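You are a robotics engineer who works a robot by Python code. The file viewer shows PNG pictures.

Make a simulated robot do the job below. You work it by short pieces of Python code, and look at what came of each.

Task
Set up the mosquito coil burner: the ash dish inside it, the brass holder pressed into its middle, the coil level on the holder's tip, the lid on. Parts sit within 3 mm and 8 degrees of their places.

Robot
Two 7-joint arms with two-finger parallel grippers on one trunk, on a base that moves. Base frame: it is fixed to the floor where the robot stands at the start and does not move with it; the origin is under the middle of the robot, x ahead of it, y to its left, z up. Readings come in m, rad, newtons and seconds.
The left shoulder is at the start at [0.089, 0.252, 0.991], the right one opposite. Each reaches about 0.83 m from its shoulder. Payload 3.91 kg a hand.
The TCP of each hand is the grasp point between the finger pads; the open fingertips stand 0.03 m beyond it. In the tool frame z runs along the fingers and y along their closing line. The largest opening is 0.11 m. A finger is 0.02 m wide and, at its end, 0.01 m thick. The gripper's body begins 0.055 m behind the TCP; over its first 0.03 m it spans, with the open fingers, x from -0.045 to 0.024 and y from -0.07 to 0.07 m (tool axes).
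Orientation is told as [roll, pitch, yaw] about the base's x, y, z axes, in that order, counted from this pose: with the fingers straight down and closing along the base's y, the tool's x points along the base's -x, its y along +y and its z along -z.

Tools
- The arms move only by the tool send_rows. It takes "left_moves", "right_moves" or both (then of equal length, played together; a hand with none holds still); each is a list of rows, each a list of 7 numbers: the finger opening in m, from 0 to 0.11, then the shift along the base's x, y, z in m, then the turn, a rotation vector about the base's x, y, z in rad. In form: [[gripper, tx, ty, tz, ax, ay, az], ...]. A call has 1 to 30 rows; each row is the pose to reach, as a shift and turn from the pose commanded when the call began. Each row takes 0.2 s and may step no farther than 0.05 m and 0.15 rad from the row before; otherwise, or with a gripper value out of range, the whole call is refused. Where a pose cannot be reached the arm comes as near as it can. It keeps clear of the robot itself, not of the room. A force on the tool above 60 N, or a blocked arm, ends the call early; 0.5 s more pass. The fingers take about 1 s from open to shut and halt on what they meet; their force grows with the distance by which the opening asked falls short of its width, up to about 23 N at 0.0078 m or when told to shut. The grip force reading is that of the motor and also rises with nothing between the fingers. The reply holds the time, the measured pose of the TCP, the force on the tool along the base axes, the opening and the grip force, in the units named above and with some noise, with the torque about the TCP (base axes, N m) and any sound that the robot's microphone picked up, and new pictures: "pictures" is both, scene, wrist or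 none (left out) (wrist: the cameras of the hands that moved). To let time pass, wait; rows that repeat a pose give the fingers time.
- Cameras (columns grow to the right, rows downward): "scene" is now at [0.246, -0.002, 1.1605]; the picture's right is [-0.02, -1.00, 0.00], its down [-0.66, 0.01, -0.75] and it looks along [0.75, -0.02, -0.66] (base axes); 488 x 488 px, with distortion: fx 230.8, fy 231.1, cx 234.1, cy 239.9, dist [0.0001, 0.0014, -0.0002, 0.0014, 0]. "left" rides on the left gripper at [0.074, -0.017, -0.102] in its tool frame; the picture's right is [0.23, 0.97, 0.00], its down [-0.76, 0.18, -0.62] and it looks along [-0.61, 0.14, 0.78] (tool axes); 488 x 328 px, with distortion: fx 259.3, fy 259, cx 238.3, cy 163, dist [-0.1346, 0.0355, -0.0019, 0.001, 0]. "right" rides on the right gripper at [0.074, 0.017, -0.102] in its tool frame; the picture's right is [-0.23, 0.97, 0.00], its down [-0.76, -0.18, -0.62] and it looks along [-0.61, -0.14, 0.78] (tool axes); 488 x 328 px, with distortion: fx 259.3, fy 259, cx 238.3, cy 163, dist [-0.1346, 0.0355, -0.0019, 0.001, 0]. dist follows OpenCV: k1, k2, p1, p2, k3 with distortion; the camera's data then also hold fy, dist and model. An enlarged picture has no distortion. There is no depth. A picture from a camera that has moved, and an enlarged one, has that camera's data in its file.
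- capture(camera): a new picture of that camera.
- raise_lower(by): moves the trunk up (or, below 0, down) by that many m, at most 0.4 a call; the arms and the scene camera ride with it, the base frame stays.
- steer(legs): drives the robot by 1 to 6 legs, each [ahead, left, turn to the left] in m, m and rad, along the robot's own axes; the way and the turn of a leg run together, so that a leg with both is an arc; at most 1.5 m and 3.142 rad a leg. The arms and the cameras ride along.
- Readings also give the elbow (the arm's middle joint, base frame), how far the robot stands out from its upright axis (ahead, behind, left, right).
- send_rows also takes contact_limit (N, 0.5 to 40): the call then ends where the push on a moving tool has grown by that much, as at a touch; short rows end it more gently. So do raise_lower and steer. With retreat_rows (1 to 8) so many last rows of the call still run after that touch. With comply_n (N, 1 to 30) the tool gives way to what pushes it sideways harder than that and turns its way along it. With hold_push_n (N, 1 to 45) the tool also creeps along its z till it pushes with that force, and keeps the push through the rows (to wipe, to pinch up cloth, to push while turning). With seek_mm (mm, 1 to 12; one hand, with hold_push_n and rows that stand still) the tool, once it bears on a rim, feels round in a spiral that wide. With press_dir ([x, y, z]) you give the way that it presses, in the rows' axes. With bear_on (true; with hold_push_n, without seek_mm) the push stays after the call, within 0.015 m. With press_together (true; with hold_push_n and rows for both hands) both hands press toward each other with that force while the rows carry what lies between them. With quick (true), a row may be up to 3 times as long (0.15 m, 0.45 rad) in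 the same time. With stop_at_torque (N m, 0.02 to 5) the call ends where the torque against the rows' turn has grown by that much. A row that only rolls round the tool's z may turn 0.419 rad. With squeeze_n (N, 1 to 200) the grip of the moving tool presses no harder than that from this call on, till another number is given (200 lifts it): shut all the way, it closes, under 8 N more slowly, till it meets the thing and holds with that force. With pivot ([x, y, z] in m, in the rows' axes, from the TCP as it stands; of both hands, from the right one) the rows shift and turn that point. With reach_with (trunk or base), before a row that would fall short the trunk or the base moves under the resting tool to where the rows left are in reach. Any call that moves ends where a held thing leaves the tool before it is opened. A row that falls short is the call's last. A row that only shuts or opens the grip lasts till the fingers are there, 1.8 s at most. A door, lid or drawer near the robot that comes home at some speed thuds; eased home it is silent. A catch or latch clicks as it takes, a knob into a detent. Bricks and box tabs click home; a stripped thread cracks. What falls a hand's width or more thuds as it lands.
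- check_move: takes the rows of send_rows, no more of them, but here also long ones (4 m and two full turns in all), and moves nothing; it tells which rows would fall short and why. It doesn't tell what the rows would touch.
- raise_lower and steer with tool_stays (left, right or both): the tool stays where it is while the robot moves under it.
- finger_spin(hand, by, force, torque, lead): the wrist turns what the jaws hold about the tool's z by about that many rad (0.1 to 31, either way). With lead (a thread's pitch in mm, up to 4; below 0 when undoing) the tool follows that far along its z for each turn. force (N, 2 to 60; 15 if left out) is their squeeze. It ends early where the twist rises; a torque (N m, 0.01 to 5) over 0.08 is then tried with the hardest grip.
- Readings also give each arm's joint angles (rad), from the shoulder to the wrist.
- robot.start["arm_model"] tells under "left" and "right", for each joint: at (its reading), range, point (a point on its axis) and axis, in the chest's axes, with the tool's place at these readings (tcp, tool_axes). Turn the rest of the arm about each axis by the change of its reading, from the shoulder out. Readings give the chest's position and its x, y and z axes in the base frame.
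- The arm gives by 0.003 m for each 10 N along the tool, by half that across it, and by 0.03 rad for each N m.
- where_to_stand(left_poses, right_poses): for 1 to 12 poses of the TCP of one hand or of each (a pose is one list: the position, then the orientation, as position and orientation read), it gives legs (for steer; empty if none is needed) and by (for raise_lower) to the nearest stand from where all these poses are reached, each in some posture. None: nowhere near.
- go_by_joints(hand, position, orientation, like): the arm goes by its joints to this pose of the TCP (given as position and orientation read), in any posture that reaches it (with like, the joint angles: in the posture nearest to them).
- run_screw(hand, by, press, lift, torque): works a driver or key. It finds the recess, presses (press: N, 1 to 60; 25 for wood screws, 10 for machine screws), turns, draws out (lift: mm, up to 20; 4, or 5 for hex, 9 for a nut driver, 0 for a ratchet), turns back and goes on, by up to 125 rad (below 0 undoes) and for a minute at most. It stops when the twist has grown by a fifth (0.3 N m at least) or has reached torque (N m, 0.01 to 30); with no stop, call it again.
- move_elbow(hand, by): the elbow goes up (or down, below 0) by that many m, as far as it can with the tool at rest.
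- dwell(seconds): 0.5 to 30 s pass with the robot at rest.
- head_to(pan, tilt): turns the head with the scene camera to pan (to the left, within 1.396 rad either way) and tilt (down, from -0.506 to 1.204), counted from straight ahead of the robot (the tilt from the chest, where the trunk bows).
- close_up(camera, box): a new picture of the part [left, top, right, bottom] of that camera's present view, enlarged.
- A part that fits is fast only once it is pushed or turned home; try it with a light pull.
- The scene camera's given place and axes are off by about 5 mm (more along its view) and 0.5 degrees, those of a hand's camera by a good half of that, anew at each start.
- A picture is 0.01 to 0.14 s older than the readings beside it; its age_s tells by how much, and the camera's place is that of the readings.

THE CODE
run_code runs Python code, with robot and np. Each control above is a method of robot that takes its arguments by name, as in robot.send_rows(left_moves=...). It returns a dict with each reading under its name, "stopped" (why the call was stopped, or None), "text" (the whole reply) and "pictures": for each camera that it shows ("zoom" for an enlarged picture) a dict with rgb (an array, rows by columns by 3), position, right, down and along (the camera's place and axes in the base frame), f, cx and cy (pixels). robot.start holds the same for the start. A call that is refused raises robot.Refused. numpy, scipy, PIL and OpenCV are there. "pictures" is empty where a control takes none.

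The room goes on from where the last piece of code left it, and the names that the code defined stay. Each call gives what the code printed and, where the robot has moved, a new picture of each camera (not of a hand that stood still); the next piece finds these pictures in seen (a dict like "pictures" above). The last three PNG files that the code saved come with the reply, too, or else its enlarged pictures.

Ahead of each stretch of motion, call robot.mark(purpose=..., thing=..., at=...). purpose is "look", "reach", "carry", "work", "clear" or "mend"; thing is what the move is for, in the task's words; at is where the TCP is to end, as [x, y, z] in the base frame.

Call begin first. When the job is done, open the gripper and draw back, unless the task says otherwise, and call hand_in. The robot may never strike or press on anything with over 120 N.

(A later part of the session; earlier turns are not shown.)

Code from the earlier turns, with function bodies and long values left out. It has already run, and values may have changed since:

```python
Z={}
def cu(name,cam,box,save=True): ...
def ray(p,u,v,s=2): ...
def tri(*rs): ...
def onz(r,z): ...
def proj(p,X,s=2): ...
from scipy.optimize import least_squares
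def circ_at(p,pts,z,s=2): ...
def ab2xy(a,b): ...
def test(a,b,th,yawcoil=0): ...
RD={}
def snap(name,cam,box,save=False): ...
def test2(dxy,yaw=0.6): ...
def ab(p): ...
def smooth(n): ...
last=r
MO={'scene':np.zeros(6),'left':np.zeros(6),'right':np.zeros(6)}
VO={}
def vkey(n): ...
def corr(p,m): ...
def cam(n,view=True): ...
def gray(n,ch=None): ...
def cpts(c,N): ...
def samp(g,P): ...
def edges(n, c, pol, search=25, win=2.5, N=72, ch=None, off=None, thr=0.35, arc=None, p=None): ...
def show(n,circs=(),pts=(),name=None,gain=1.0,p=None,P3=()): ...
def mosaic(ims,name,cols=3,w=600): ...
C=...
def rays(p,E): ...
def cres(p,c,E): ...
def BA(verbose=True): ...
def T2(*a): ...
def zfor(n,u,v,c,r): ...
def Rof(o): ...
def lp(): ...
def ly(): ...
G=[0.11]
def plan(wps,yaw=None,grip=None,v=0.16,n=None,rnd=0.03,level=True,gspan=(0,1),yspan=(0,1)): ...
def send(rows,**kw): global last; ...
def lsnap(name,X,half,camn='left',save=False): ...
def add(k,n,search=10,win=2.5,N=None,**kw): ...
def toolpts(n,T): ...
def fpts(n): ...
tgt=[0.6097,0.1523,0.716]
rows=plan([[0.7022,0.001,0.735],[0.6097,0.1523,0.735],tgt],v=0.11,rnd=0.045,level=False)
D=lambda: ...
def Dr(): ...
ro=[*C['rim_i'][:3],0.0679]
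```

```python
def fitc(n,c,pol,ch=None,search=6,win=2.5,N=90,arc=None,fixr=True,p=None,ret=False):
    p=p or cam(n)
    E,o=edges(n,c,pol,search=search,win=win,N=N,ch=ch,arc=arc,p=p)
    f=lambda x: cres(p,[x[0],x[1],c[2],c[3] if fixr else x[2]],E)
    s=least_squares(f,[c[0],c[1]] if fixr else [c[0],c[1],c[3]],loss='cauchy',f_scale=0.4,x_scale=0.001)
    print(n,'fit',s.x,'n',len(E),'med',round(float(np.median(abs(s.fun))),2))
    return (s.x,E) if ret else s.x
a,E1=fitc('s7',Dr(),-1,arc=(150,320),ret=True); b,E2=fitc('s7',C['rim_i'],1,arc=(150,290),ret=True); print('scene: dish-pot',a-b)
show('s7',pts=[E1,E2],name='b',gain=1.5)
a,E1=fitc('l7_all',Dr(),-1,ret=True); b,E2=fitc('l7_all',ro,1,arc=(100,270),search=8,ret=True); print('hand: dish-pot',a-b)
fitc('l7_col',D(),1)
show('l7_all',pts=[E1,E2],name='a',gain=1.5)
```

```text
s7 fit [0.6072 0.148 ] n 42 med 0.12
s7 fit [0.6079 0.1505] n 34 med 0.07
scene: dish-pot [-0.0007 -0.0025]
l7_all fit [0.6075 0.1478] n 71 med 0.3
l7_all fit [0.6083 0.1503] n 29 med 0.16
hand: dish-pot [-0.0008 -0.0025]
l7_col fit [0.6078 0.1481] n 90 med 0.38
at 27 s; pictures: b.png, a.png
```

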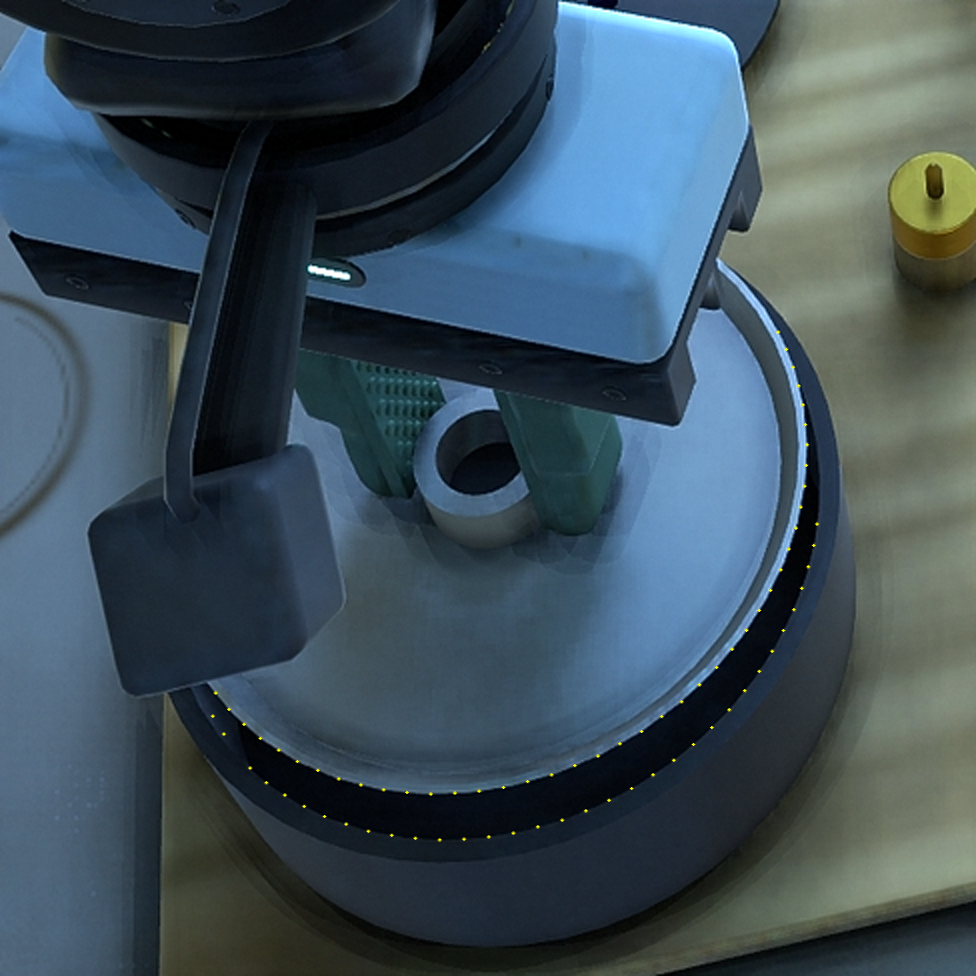

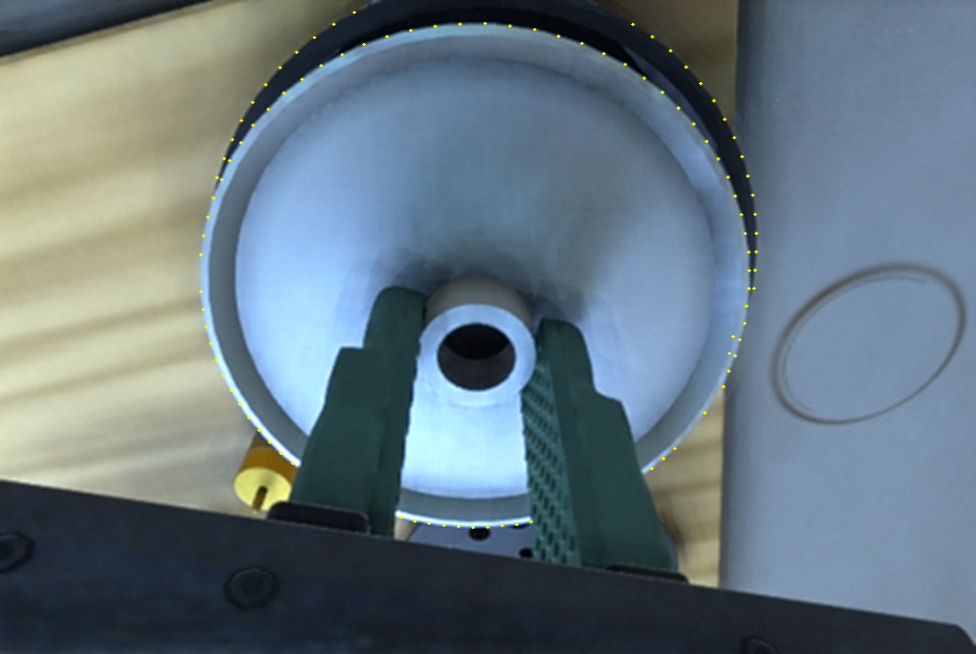

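```python
def down(dx,dy,dz,n,lat=0.3,g=None,rv=(0,0,0)):
    g=G[0] if g is None else g
    return [[g,dx*min(1,s/lat),dy*min(1,s/lat),dz*s,*[a*min(1,s/lat) for a in rv]] for s in np.arange(1,n+1)/n]
send(down(0.0007,0.002,-0.039,8,lat=0.2),contact_limit=4)
snap('l8_all','left',[60,0,420,242]); lsnap('l8_col',D(),70); lsnap('s8',[0.608,0.15,0.66],44,'scene')
show('l8_all',[D(),Dr(),C['rim_i'],ro],name='a',gain=1.3); show('s8',[D(),Dr(),C['rim_i'],ro,C['sock_i']],name='b',gain=1.4);show('l8_col',[D(),C['sock_i'],[*C['sock_i'][:3],0.008]],name='c',gain=2)
```

```text
t 29.0 pos [0.611, 0.1527, 0.6786] ori [0.003, 0.003, 0.151] F [-0.5, -0.6, 0.3] T [0.01, 0.0, 0.01] w 0.0252 gf 18.6 stop None
["left joints allow a turn about the tool's z of: [4.363, -1.745]"]
at 29 s; pictures: scene, left, a.png, b.png, c.png
```

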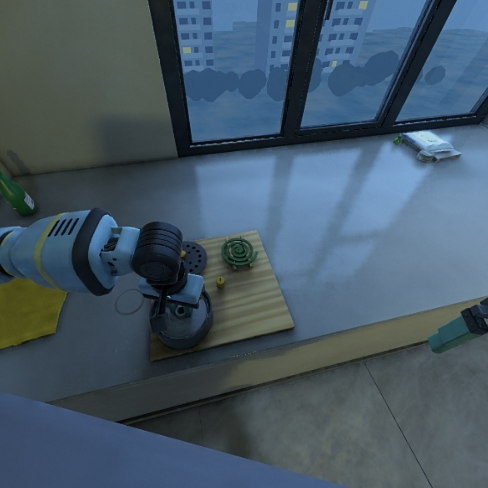

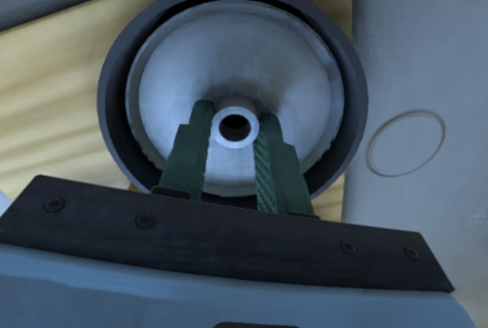

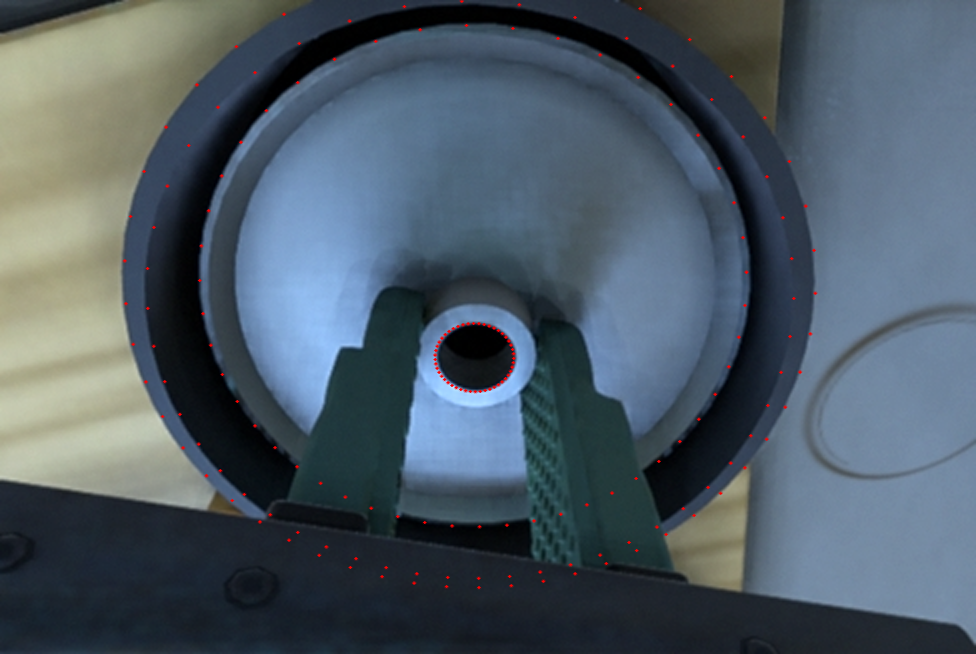

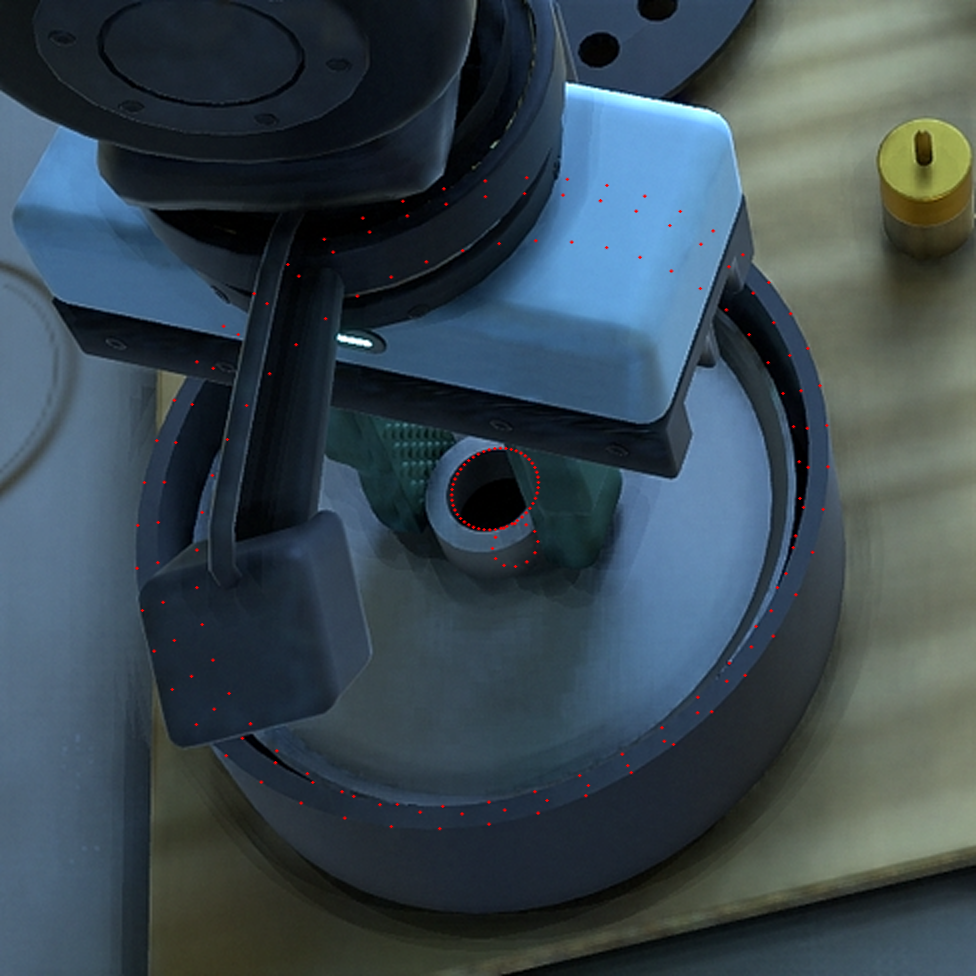

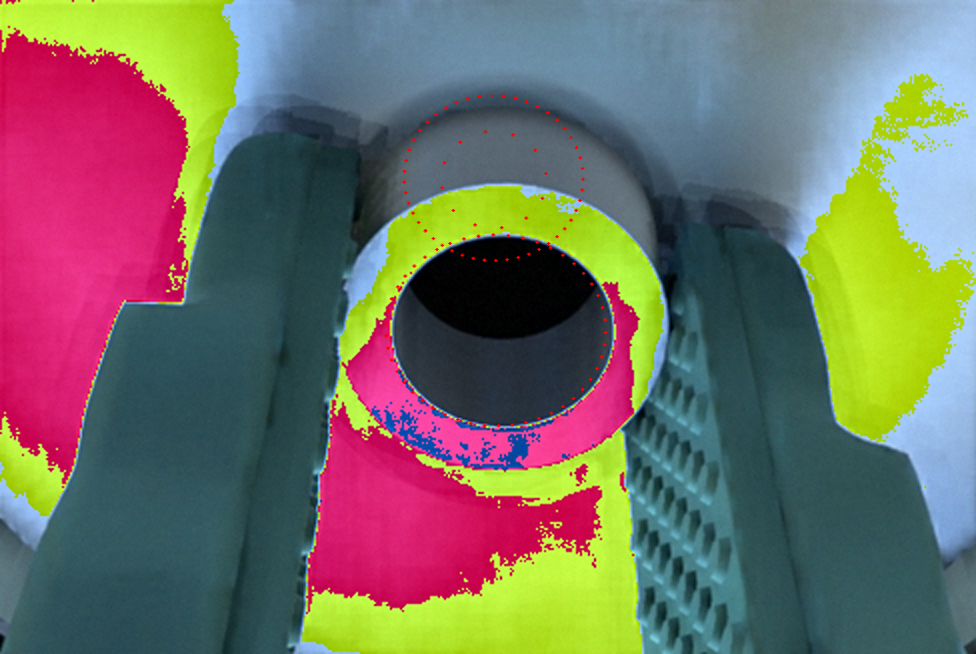

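```python
a=fitc('s8',Dr(),-1,arc=(265,335),search=2,win=2); b=fitc('s8',C['rim_i'],1,arc=(265,335),search=2,win=2); print('scene: dish-pot',a-b)
a=fitc('s8',D(),1,arc=(60,250),search=3,win=2); print('scene collar', a-np.array(C['rim_i'][:2]))
a,E1=fitc('l8_all',Dr(),-1,ret=True,search=3); b,E2=fitc('l8_all',C['rim_i'],1,arc=(50,310),search=5,ret=True); print('hand: dish-pot',a-b)
b2=fitc('l8_all',C['rim_i'],1,arc=(50,310),search=5,fixr=False); a2=fitc('l8_all',Dr(),-1,search=3,fixr=False)
c=fitc('l8_col',D(),1,fixr=False); print(c[:2]-b)
show('l8_all',pts=[E1,E2],name='a',gain=1.5)
```

```text
s8 fit [0.6089 0.1523] n 17 med 0.11
s8 fit [0.608  0.1507] n 15 med 0.08
scene: dish-pot [0.0009 0.0017]
s8 fit [0.6087 0.1523] n 47 med 0.05
scene collar [0.0008 0.0017]
l8_all fit [0.6088 0.1517] n 75 med 0.47
l8_all fit [0.6085 0.1504] n 42 med 0.2
hand: dish-pot [0.0004 0.0014]
l8_all fit [0.6085 0.1504 0.064 ] n 42 med 0.19
l8_all fit [0.6091 0.1518 0.0613] n 75 med 0.23
l8_col fit [0.6092 0.1521 0.0088] n 90 med 0.12
[0.0007 0.0017]
at 29 s; pictures: a.png
```

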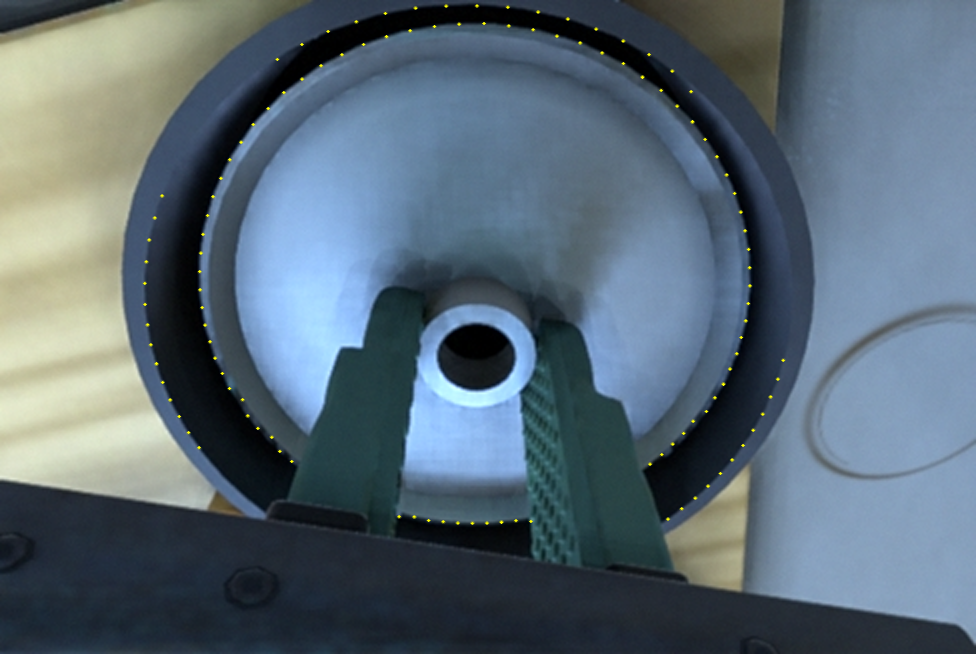

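```python
send(down(-0.0007,-0.0016,-0.004,3,lat=0.6),contact_limit=4)
snap('l9_all','left',[60,0,420,242]); lsnap('l9_col',D(),70); lsnap('s9',[0.608,0.15,0.66],44,'scene')
a=fitc('s9',D(),1,arc=(60,250),search=3,win=2); b=fitc('s9',C['rim_i'],1,arc=(200,335),search=2,win=2); print('scene', a-b)
b=fitc('l9_all',C['rim_i'],1,arc=(50,310),search=5); a=fitc('l9_all',Dr(),-1,search=3,fixr=False); c=fitc('l9_col',D(),1,fixr=False); print(a[:2]-b,c[:2]-b)
```

```text
t 30.1 pos [0.6095, 0.1491, 0.6739] ori [0.003, 0.003, 0.151] F [-0.5, -0.1, -0.5] T [0.03, 0.01, 0.02] w 0.0252 gf 17.6 stop None
["left joints allow a turn about the tool's z of: [4.363, -1.745]"]
s9 fit [0.6071 0.1494] n 47 med 0.04
s9 fit [0.6079 0.1505] n 18 med 0.16
scene [-0.0008 -0.0011]
l9_all fit [0.6085 0.1506] n 39 med 0.34
l9_all fit [0.6077 0.1498 0.0612] n 55 med 0.18
l9_col fit [0.6078 0.15   0.0087] n 24 med 0.08
[-0.0008 -0.0007] [-0.0007 -0.0005]
at 30 s; pictures: scene, left, 133_zoom.png, 135_zoom.png, 137_zoom.png
```

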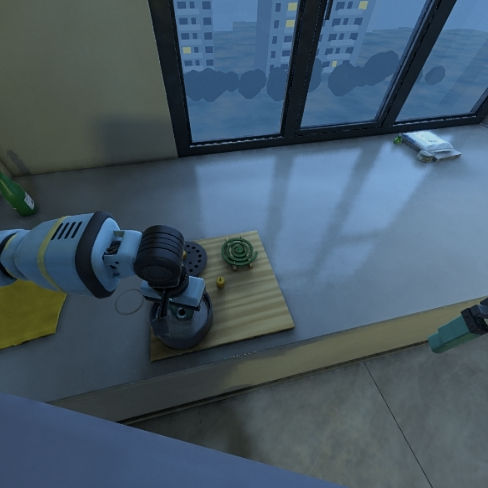

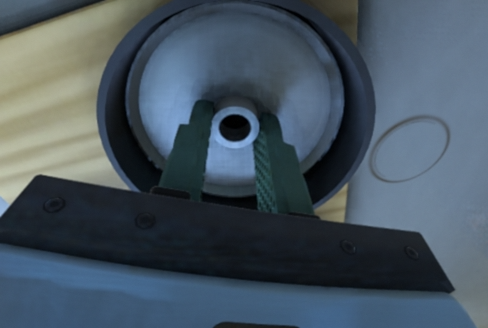

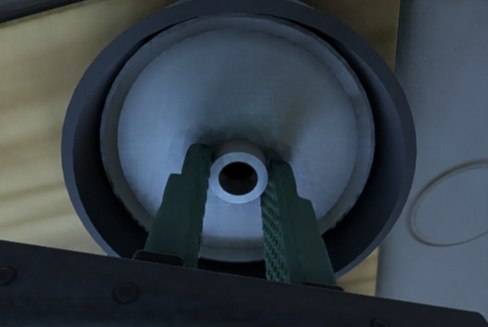

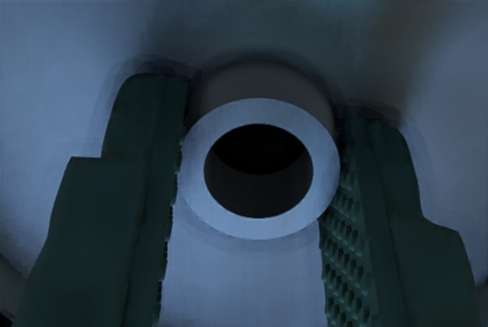

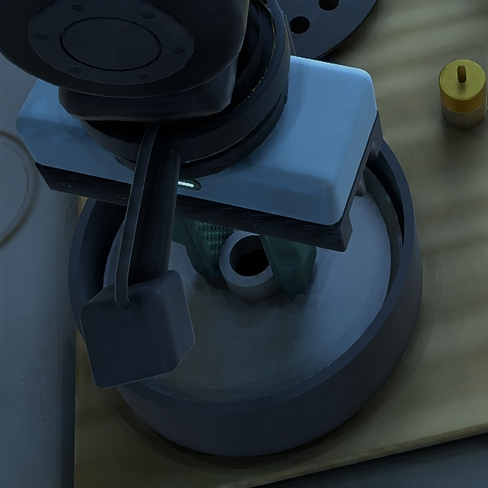

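```python
send(down(0.0003,0.0003,-0.023,10,lat=0.1),contact_limit=4)
snap('l10_all','left',[60,0,420,242]); lsnap('l10_col',D(),70); lsnap('s10',[0.608,0.15,0.66],44,'scene')
print(D())
```

```text
t 32.7 pos [0.6098, 0.1508, 0.6544] ori [0.003, 0.003, 0.151] F [0.3, 0.0, 1.4] T [0.01, -0.04, 0.0] w 0.0252 gf 18.7 stop stopped in row 10 (left hand): the force on the tool changed by as much as was asked; the commanded pose now lies on the row's line, as far along as the tool got
["left joints allow a turn about the tool's z of: [4.363, -2.094]", "stopped in row 10 (left hand): the force on the tool changed by as much as was asked; the commanded pose now lies on the row's line, as far along as the tool got"]
[np.float64(0.6081), np.float64(0.14959999999999998), np.float64(0.6356), 0.0087]
at 33 s; pictures: scene, left, 140_zoom.png, 142_zoom.png, 144_zoom.png
```

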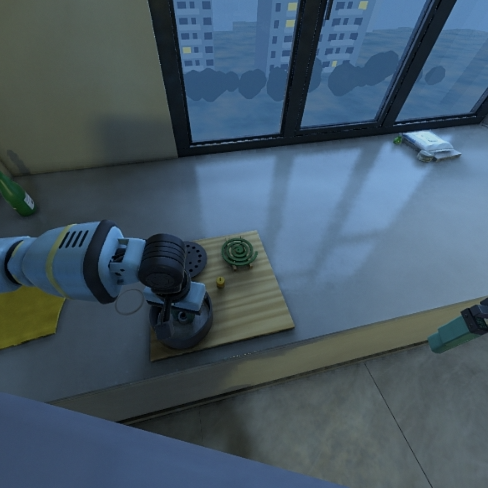

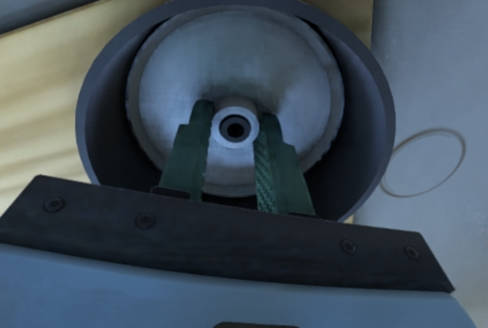

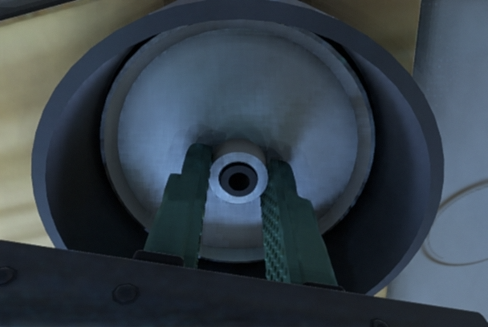

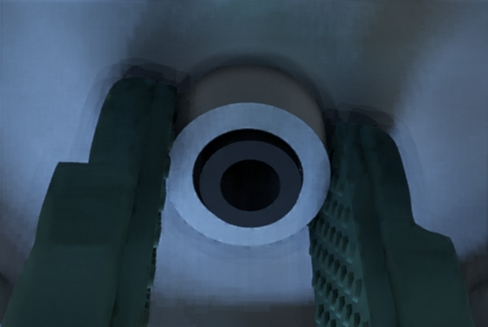

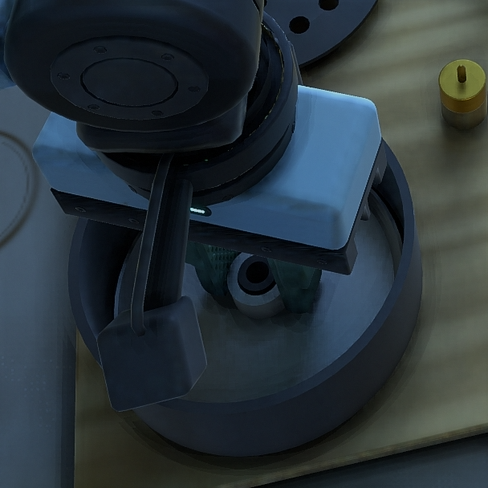

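```python
robot.mark(purpose='clear',thing='ash dish',at=[0.6098,0.1508,0.72])
send([[0.04,0,0,0,0,0,0]])
tgt=[0.7228,0.1065,0.692]
rows=plan([[0.6098,0.1508,0.73],[0.7228,0.1065,0.73],tgt],v=0.12,rnd=0.035,yaw=0.15)
robot.mark(purpose='reach',thing='brass holder',at=[0.7228,0.1065,0.661])
send(rows)
lsnap('l11_hold',C['hold'],60); lsnap('l11_coil',C['coil_h'],70); snap('l11_all','left',[60,0,420,242]); lsnap('s11',[0.608,0.15,0.65],44,'scene'); lsnap('s11_h',C['hold'],40,'scene')
C['col2']=[0.608,0.1507,0.6356,0.0087]
show('l11_hold',[C['hold']],P3=[fpts('l11_hold')],name='a'); show('s11',[C['rim_i'],C['sock_i'],C['col2']],name='b',gain=1.4); show('s11_h',[C['hold']],P3=[fpts('s11_h')],name='c',gain=1.3)
```

```text
t 33.3 pos [0.6098, 0.1508, 0.6544] ori [0.003, 0.003, 0.151] F [0.4, 0.3, 0.1] T [0.02, -0.02, 0.02] w 0.0401 gf 0.1 stop None
["left joints allow a turn about the tool's z of: [4.363, -2.094]"]
t 35.6 pos [0.7224, 0.1048, 0.6916] ori [0.003, 0.001, 0.151] F [1.8, 0.5, 0.2] T [0.01, -0.01, 0.01] w 0.0401 gf 0.1 stop None
["left joints allow a turn about the tool's z of: [4.189, -1.92]"]
at 36 s; pictures: scene, left, a.png, b.png, c.png
```

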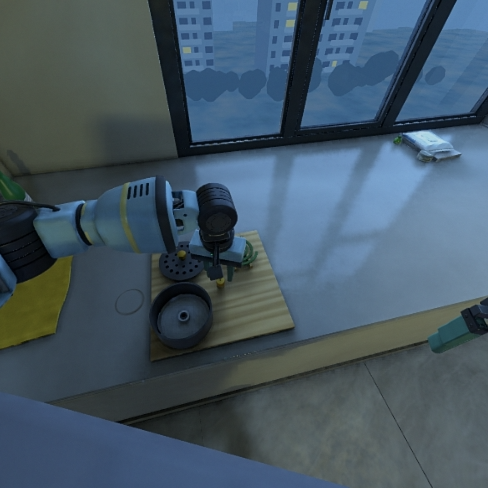

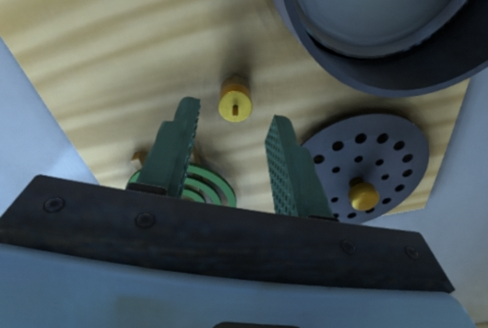

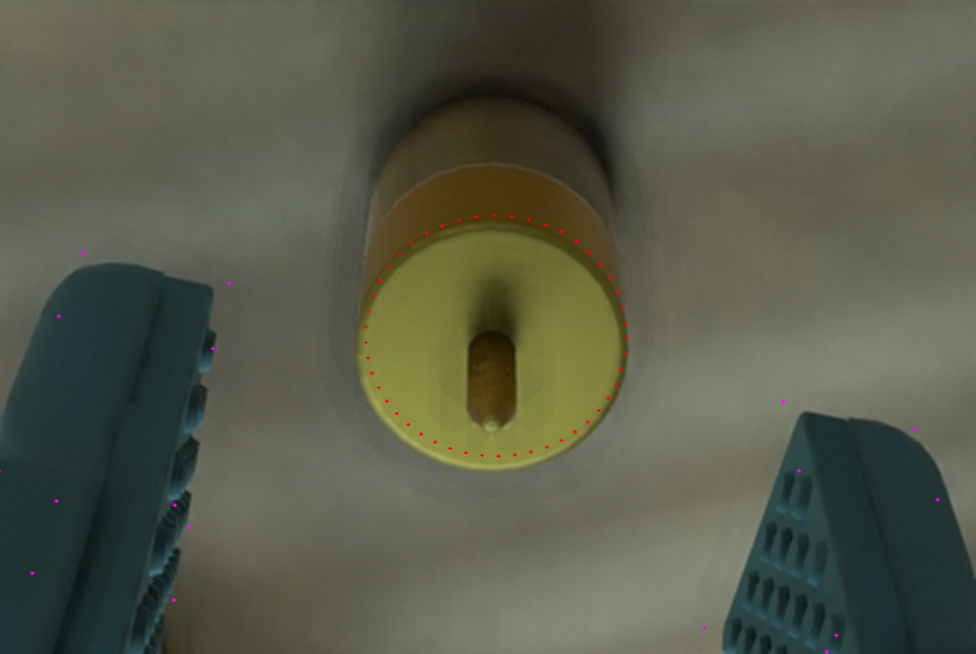

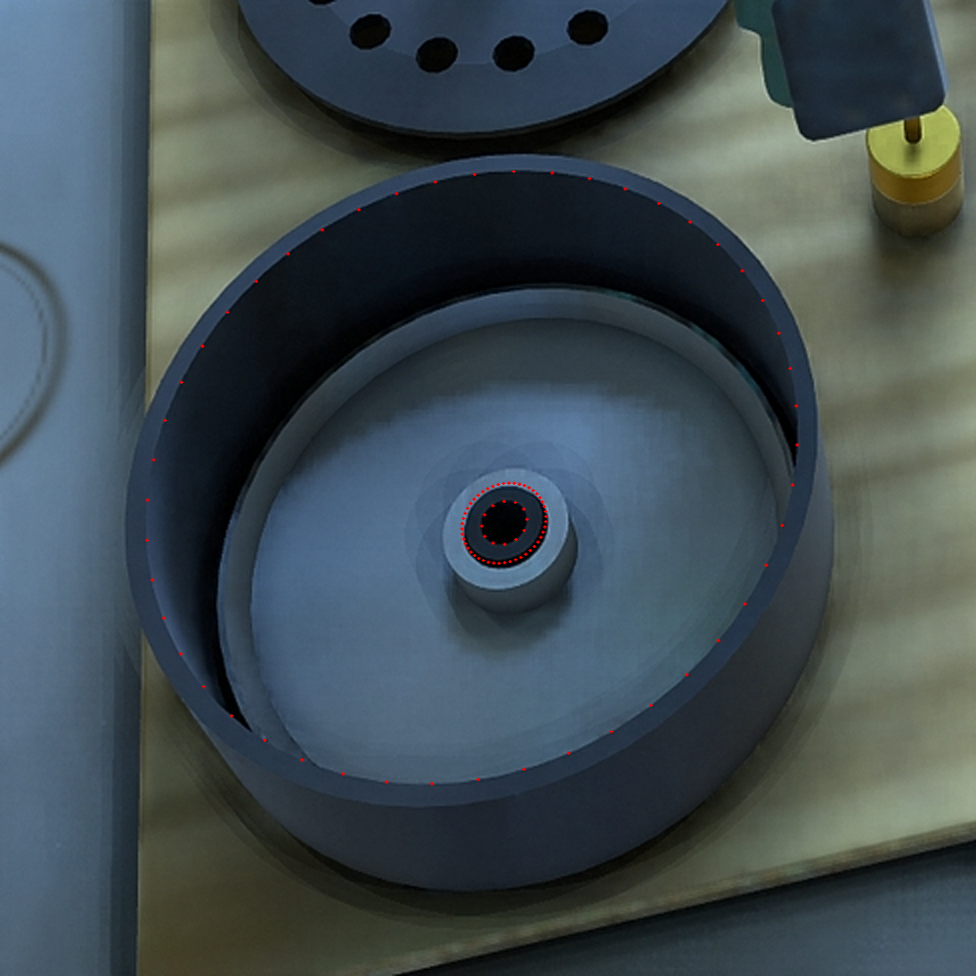

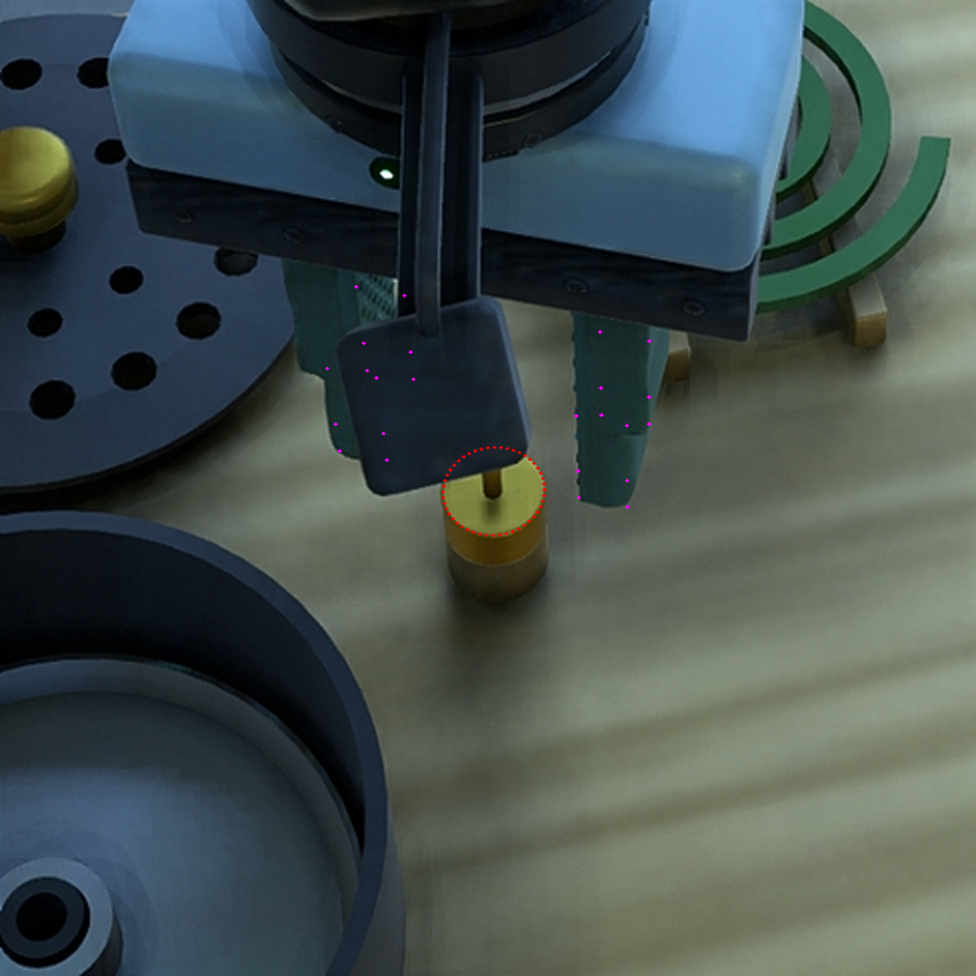

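```python
M0={k:v.copy() for k,v in MO.items()}
def Rtool(n): return Rof(RD[n][1]['left_orientation']).as_matrix()
def rel(n,X): return Rtool(n).T@(np.array(X)-cam(n,False)['position'])
for n,X in [('l6_col',[0.7005,-0.0002,0.6297]),('l7_col',[0.6078,0.1481,0.698]),('l8_col',[0.6092,0.1521,0.6598]),('l9_col',[0.6078,0.15,0.6551])]: print(n,rel(n,X),rel(n,RD[n][1]['left_position']))
h=fitc('l11_hold',[*C['hold'][:3],0.011],-1,ch=[0,1,-1],search=8,arc=(-100,100),fixr=False)
print(rel('l11_hold',[h[0],h[1],0.6402]),rel('l11_hold',lp()))
print(zfor('l11_hold',492,163,h,h[2]),zfor('l11_hold',492,97,h,h[2]))
for z in (0.649,0.651,0.653): print(onz(ray(cam('l11_hold'),490,426),z))
print(np.linalg.norm(onz(ray(cam('l11_hold'),468,380),0.645)-onz(ray(cam('l11_hold'),516,380),0.645)))
```

```text
l6_col [ 0.0711  0.0152 -0.1217] [ 0.0729  0.0162 -0.1029]
l7_col [ 0.0708  0.0153 -0.1212] [ 0.0719  0.0153 -0.1024]
l8_col [ 0.0707  0.0152 -0.1213] [ 0.0725  0.0156 -0.1025]
l9_col [ 0.0704  0.0153 -0.121 ] [ 0.0719  0.0142 -0.1022]
l11_hold fit [0.7234 0.1061 0.0111] n 50 med 0.13
[ 0.0745  0.0162 -0.1547] [ 0.0733  0.0152 -0.1032]
[np.float64(0.6281)] [np.float64(0.6127)]
[0.7254 0.1068 0.649 ]
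[0.7244 0.1064 0.651 ]
[0.7234 0.106  0.653 ]
0.0038508814719075647
at 36 s; pictures: none, as the robot has not moved
```

```python
send(down(0.0005,-0.0005,0.6608-0.6916,4,lat=0.6,g=0.034))
lsnap('l12_hold',C['hold'],60); lsnap('s12_h',C['hold'],40,'scene')
h=fitc('l12_hold',[*C['hold'][:3],0.011],-1,ch=[0,1,-1],search=14,arc=(-100,100),fixr=False)
print(rel('l12_hold',[h[0],h[1],0.6402]),rel('l12_hold',lp()))
show('l12_hold',[C['hold']],P3=[fpts('l12_hold')],name='a')
```

```text
t 36.8 pos [0.7229, 0.1051, 0.6609] ori [-0.007, 0.001, 0.152] F [0.2, 0.0, -0.7] T [-0.01, 0.01, 0.0] w 0.0338 gf 0.2 stop None
["left joints allow a turn about the tool's z of: [4.189, -1.92]"]
l12_hold fit [0.7222 0.1061 0.011 ] n 48 med 0.14
[ 0.072   0.0171 -0.1221] [ 0.0725  0.0158 -0.1014]
at 37 s; pictures: scene, left, a.png
```

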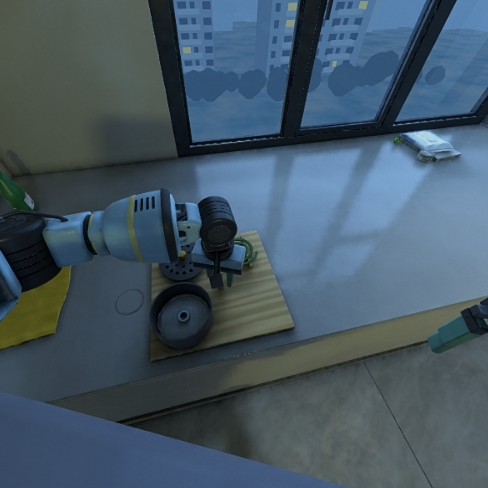

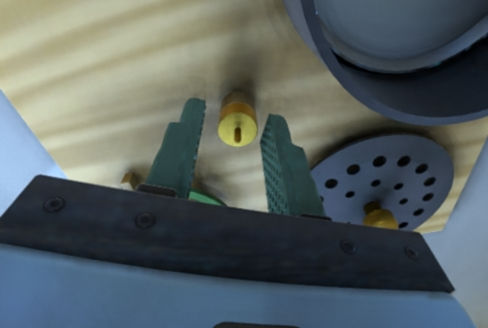

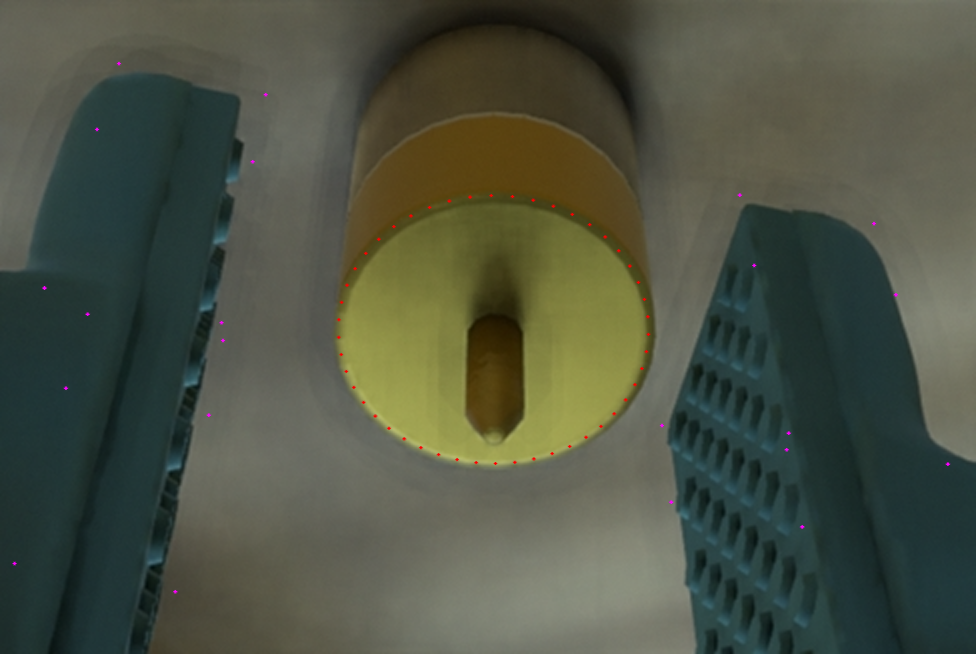

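```python
send([[0.027,-0.0002,0.0012,0,0,0,0],[0.0,-0.0002,0.0012,0,0,0,0]],squeeze_n=200)
lsnap('l13_hold',C['hold'],60)
h=fitc('l13_hold',[*C['hold'][:3],0.011],-1,ch=[0,1,-1],search=14,arc=(-80,80),fixr=False)
print(rel('l13_hold',[h[0],h[1],0.6402]),rel('l13_hold',lp()))
show('l13_hold',[C['hold']],name='a')
```

```text
t 37.6 pos [0.7204, 0.1062, 0.6611] ori [-0.009, 0.001, 0.152] F [-0.3, -0.2, -0.8] T [0.0, -0.01, -0.04] w 0.0206 gf 22.5 stop None
["left joints allow a turn about the tool's z of: [4.189, -1.92]"]
l13_hold fit [0.7222 0.1075 0.0109] n 34 med 0.1
[ 0.0727  0.0156 -0.122 ] [ 0.0708  0.0143 -0.1012]
at 38 s; pictures: scene, left, a.png
```

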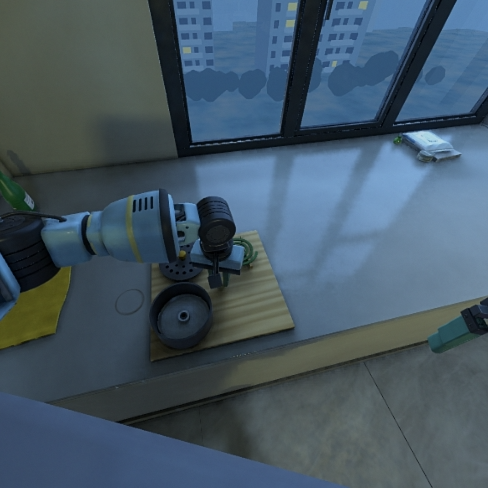

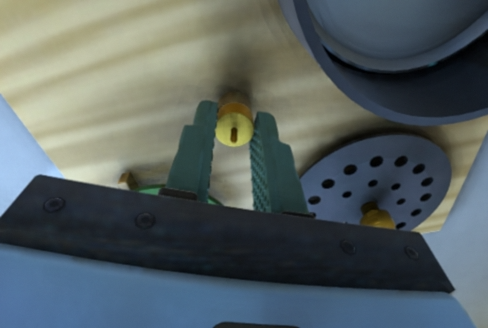

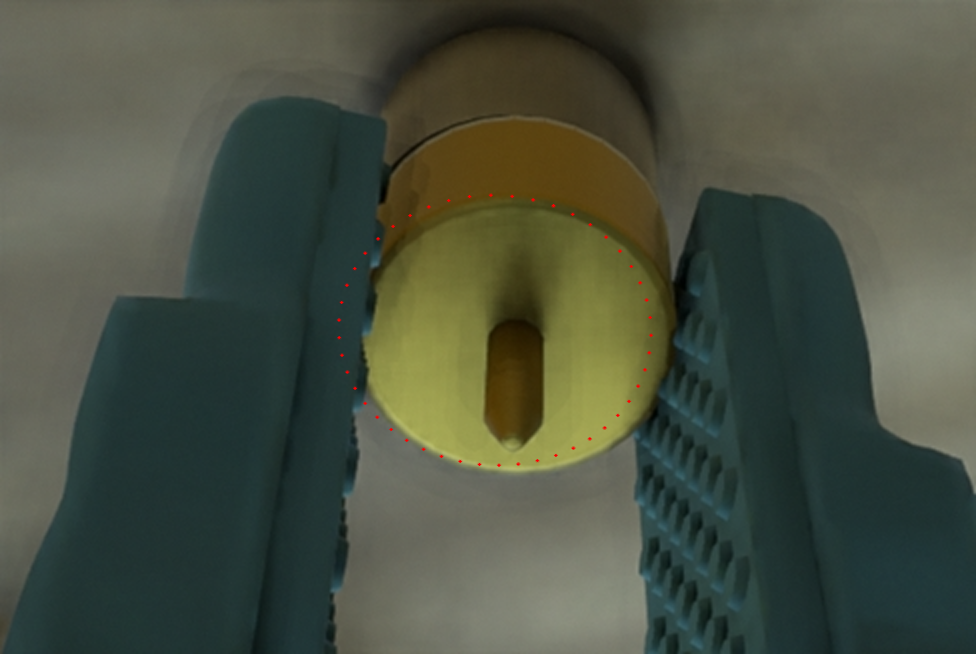

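```python
p=lp(); tgt=[0.6085,0.1505,0.700]
rows=plan([[p[0],p[1],0.745],[tgt[0],tgt[1],0.745],tgt],v=0.085,rnd=0.03,level=False)
print(np.array(rows)[:6,1:4])
robot.mark(purpose='carry',thing='brass holder',at=[0.6085,0.1505,0.668])
send(rows)
lsnap('l14',[0.608,0.1507,0.655],60); lsnap('s14',[0.608,0.1507,0.655],30,'scene'); snap('l14_all','left',[60,0,420,242])
def H(): return [*(lp()[:2]),lp()[2]-0.0209,0.011]
show('l14',[H(),C['sock_i']],name='a',gain=1.4); show('s14',[H(),C['sock_i']],name='b',gain=1.6)
```

```text
[[ 0.      0.      0.0099]
 [ 0.      0.      0.0227]
 [ 0.      0.      0.0381]
 [-0.0001  0.      0.0555]
 [-0.0048  0.0019  0.0734]
 [-0.0203  0.008   0.0832]]
t 40.8 pos [0.611, 0.1521, 0.7009] ori [-0.007, 0.001, 0.152] F [0.9, -0.8, -1.8] T [0.01, 0.02, -0.01] w 0.0206 gf 23.2 stop None
["left joints allow a turn about the tool's z of: [4.363, -1.745]"]
at 41 s; pictures: scene, left, a.png, b.png
```

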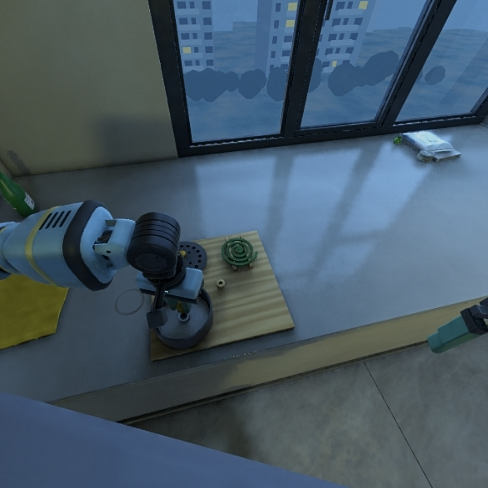

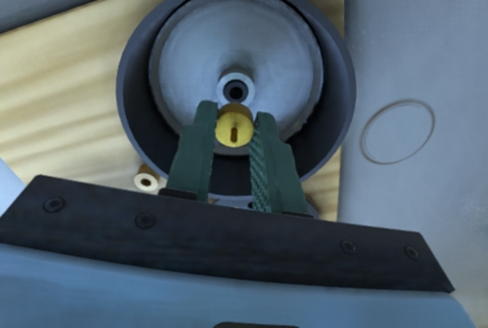

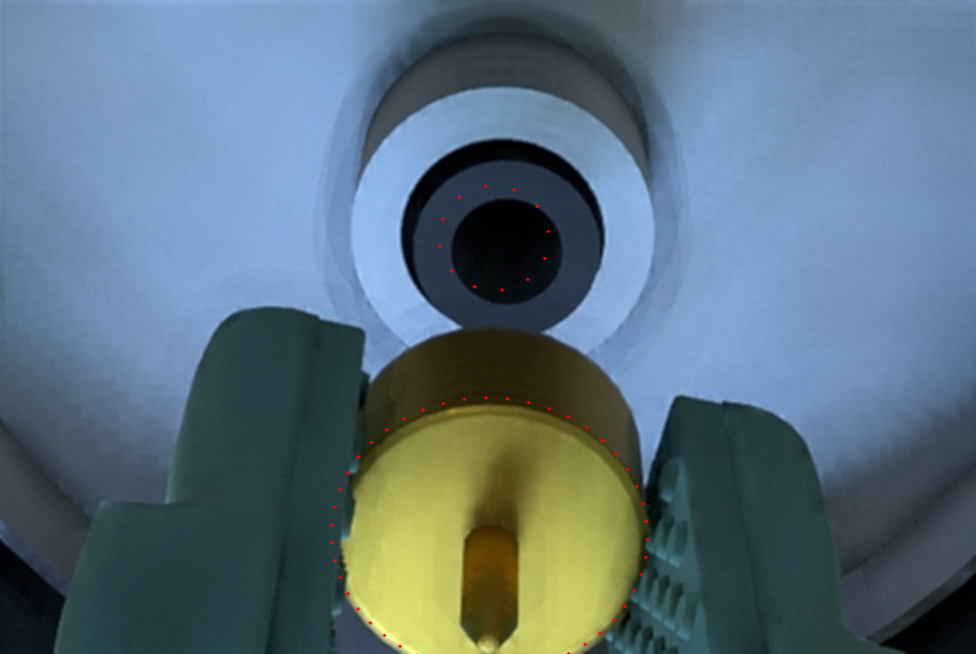

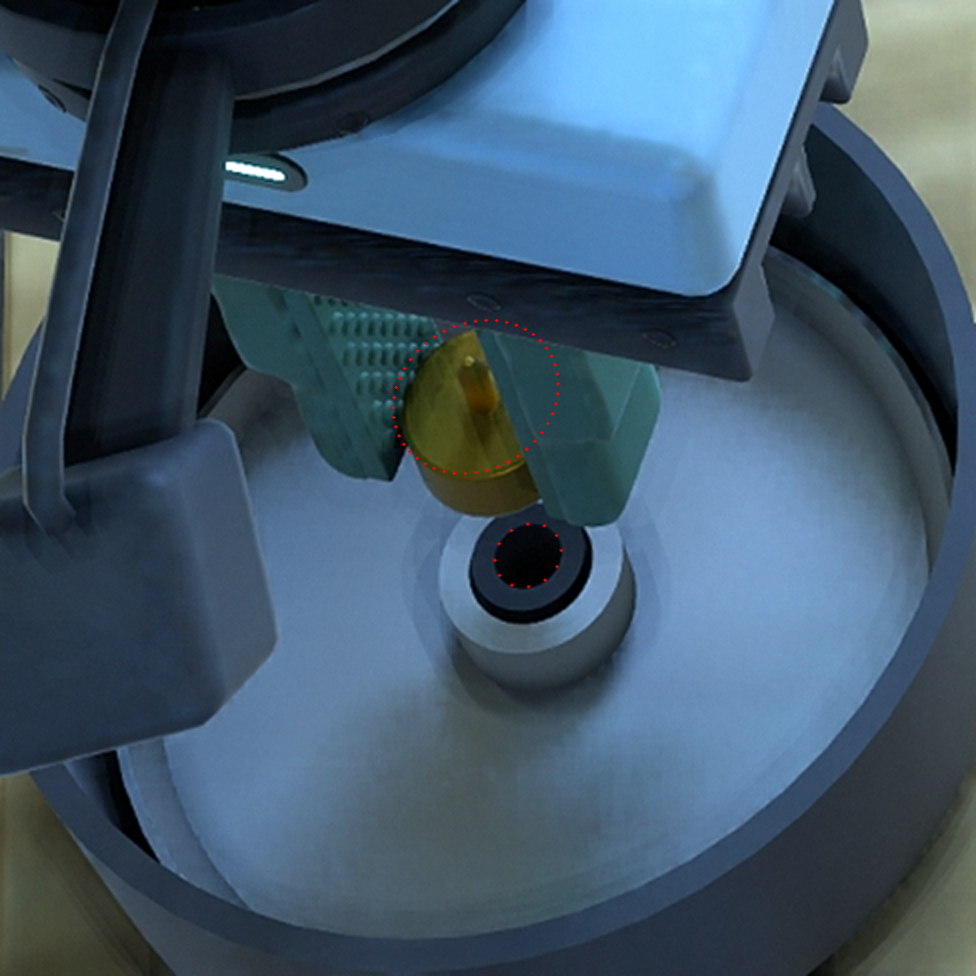

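```python
SV={'scene':np.r_[[.0003]*3,[.0006]*3],'left':np.r_[[.001]*3,[.004]*3]}
def solve(obs,model,x0,sig0,verbose=True):
    # obs: list of (picture, circle name, edge points); model(x)-> dict of circles; view poses are free within priors
    vs=sorted({vkey(n) for n,k,E in obs}); nx=len(x0)
    def f(x,raw=False):
        cs=model(x[:nx]); vo={v:x[nx+6*i:nx+6*i+6] for i,v in enumerate(vs)}; R=[]; cm={}
        for n,k,E in obs:
            if n not in cm: cm[n]=corr(Z[n],MO[RD[n][0]]+vo[vkey(n)])
            e=cres(cm[n],cs[k],E)
            if raw: R.append((n,k,len(E),round(float(np.median(abs(e))),2))); continue
            e=e/0.35; e=np.sign(e)*np.sqrt(2*np.log1p(e*e/2)); R.append(e*np.sqrt(min(1,10/max(len(E),1))))
        if raw: return R,vo
        return np.concatenate(R+[(x[:nx]-x0)/sig0]+[vo[v]/SV[v[0]] for v in vs])
    x=np.r_[x0,np.zeros(6*len(vs))]
    # first pass without the robust loss
    def f0(x):
        cs=model(x[:nx]); vo={v:x[nx+6*i:nx+6*i+6] for i,v in enumerate(vs)}
        R=[cres(corr(Z[n],MO[RD[n][0]]+vo[vkey(n)]),cs[k],E)/1.0*np.sqrt(min(1,10/max(len(E),1))) for n,k,E in obs]
        return np.concatenate(R+[(x[:nx]-x0)/sig0]+[vo[v]/SV[v[0]] for v in vs])
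    x=least_squares(f0,x,x_scale=0.001,loss='soft_l1',max_nfev=30).x
    s=least_squares(f,x,x_scale=0.001,max_nfev=60); sd=np.sqrt(np.diag(np.linalg.pinv(s.jac.T@s.jac)))
    R,vo=f(s.x,True); VO.update(vo)
    if verbose:
        print('x',np.round(s.x[:nx],5),'sd mm',np.round(sd[:nx]*1000,2)); print([q for q in R if q[3]>0.3 or q[2]<8]); print({v:np.round(vo[v]*1000,1).tolist() for v in vs})
    return s.x[:nx]
def O(n,k,c,pol,ch=None,search=14,win=2.5,N=72,arc=None,off=None):
    E,o=edges(n,c,pol,search=search,win=win,N=N,ch=ch,arc=arc,off=off); return (n,k,E)
# sizes of the holder's head, from the views on its stand
ht=[0.7224,0.1061,0.6398,0.011]; hb=[0.7224,0.1061,0.628,0.011]
YB=[0.5,0.5,-1]
ob=[]
for n,az in [('l4_hold',235),('l11_hold',198),('l12_hold',198),('s3_coil',207),('s_coil',193)]:
    ob.append(O(n,'t',ht,-1,YB,arc=(az-180-75,az-180+75))); ob.append(O(n,'b',hb,-1,[1,0,-1],arc=(az-65,az+65)))
xs=solve(ob,lambda x:{'t':[x[0],x[1],x[2],x[4]],'b':[x[0],x[1],x[2]-x[3],x[4]]},np.array([0.7224,0.1061,0.6398,0.012,0.011]),np.array([.0005,.0005,.0005,.002,.001]))
mosaic([show(n,pts=[E for m,k,E in ob if m==n],gain=1.3) for n in ['l4_hold','l11_hold','l12_hold','s3_coil']],'m1',cols=2,w=800)
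```

```text
x [0.7221 0.1061 0.6401 0.0109 0.011 ] sd mm [0.33 0.28 0.38 0.11 0.04]
[]
{('left', 21.8): [0.1, 0.2, 0.3, -0.1, -0.3, 0.1], ('left', 35.6): [0.4, -1.2, 2.0, 1.6, -0.1, -0.7], ('left', 36.8): [0.1, -0.1, -0.1, -0.2, -0.9, -0.8], ('scene', 0.0): [-0.0, -0.1, -0.0, 0.2, -0.1, 0.0], ('scene', 19.6): [0.1, -0.0, -0.0, 0.1, 0.2, -0.0]}
at 41 s; pictures: m1.png
```

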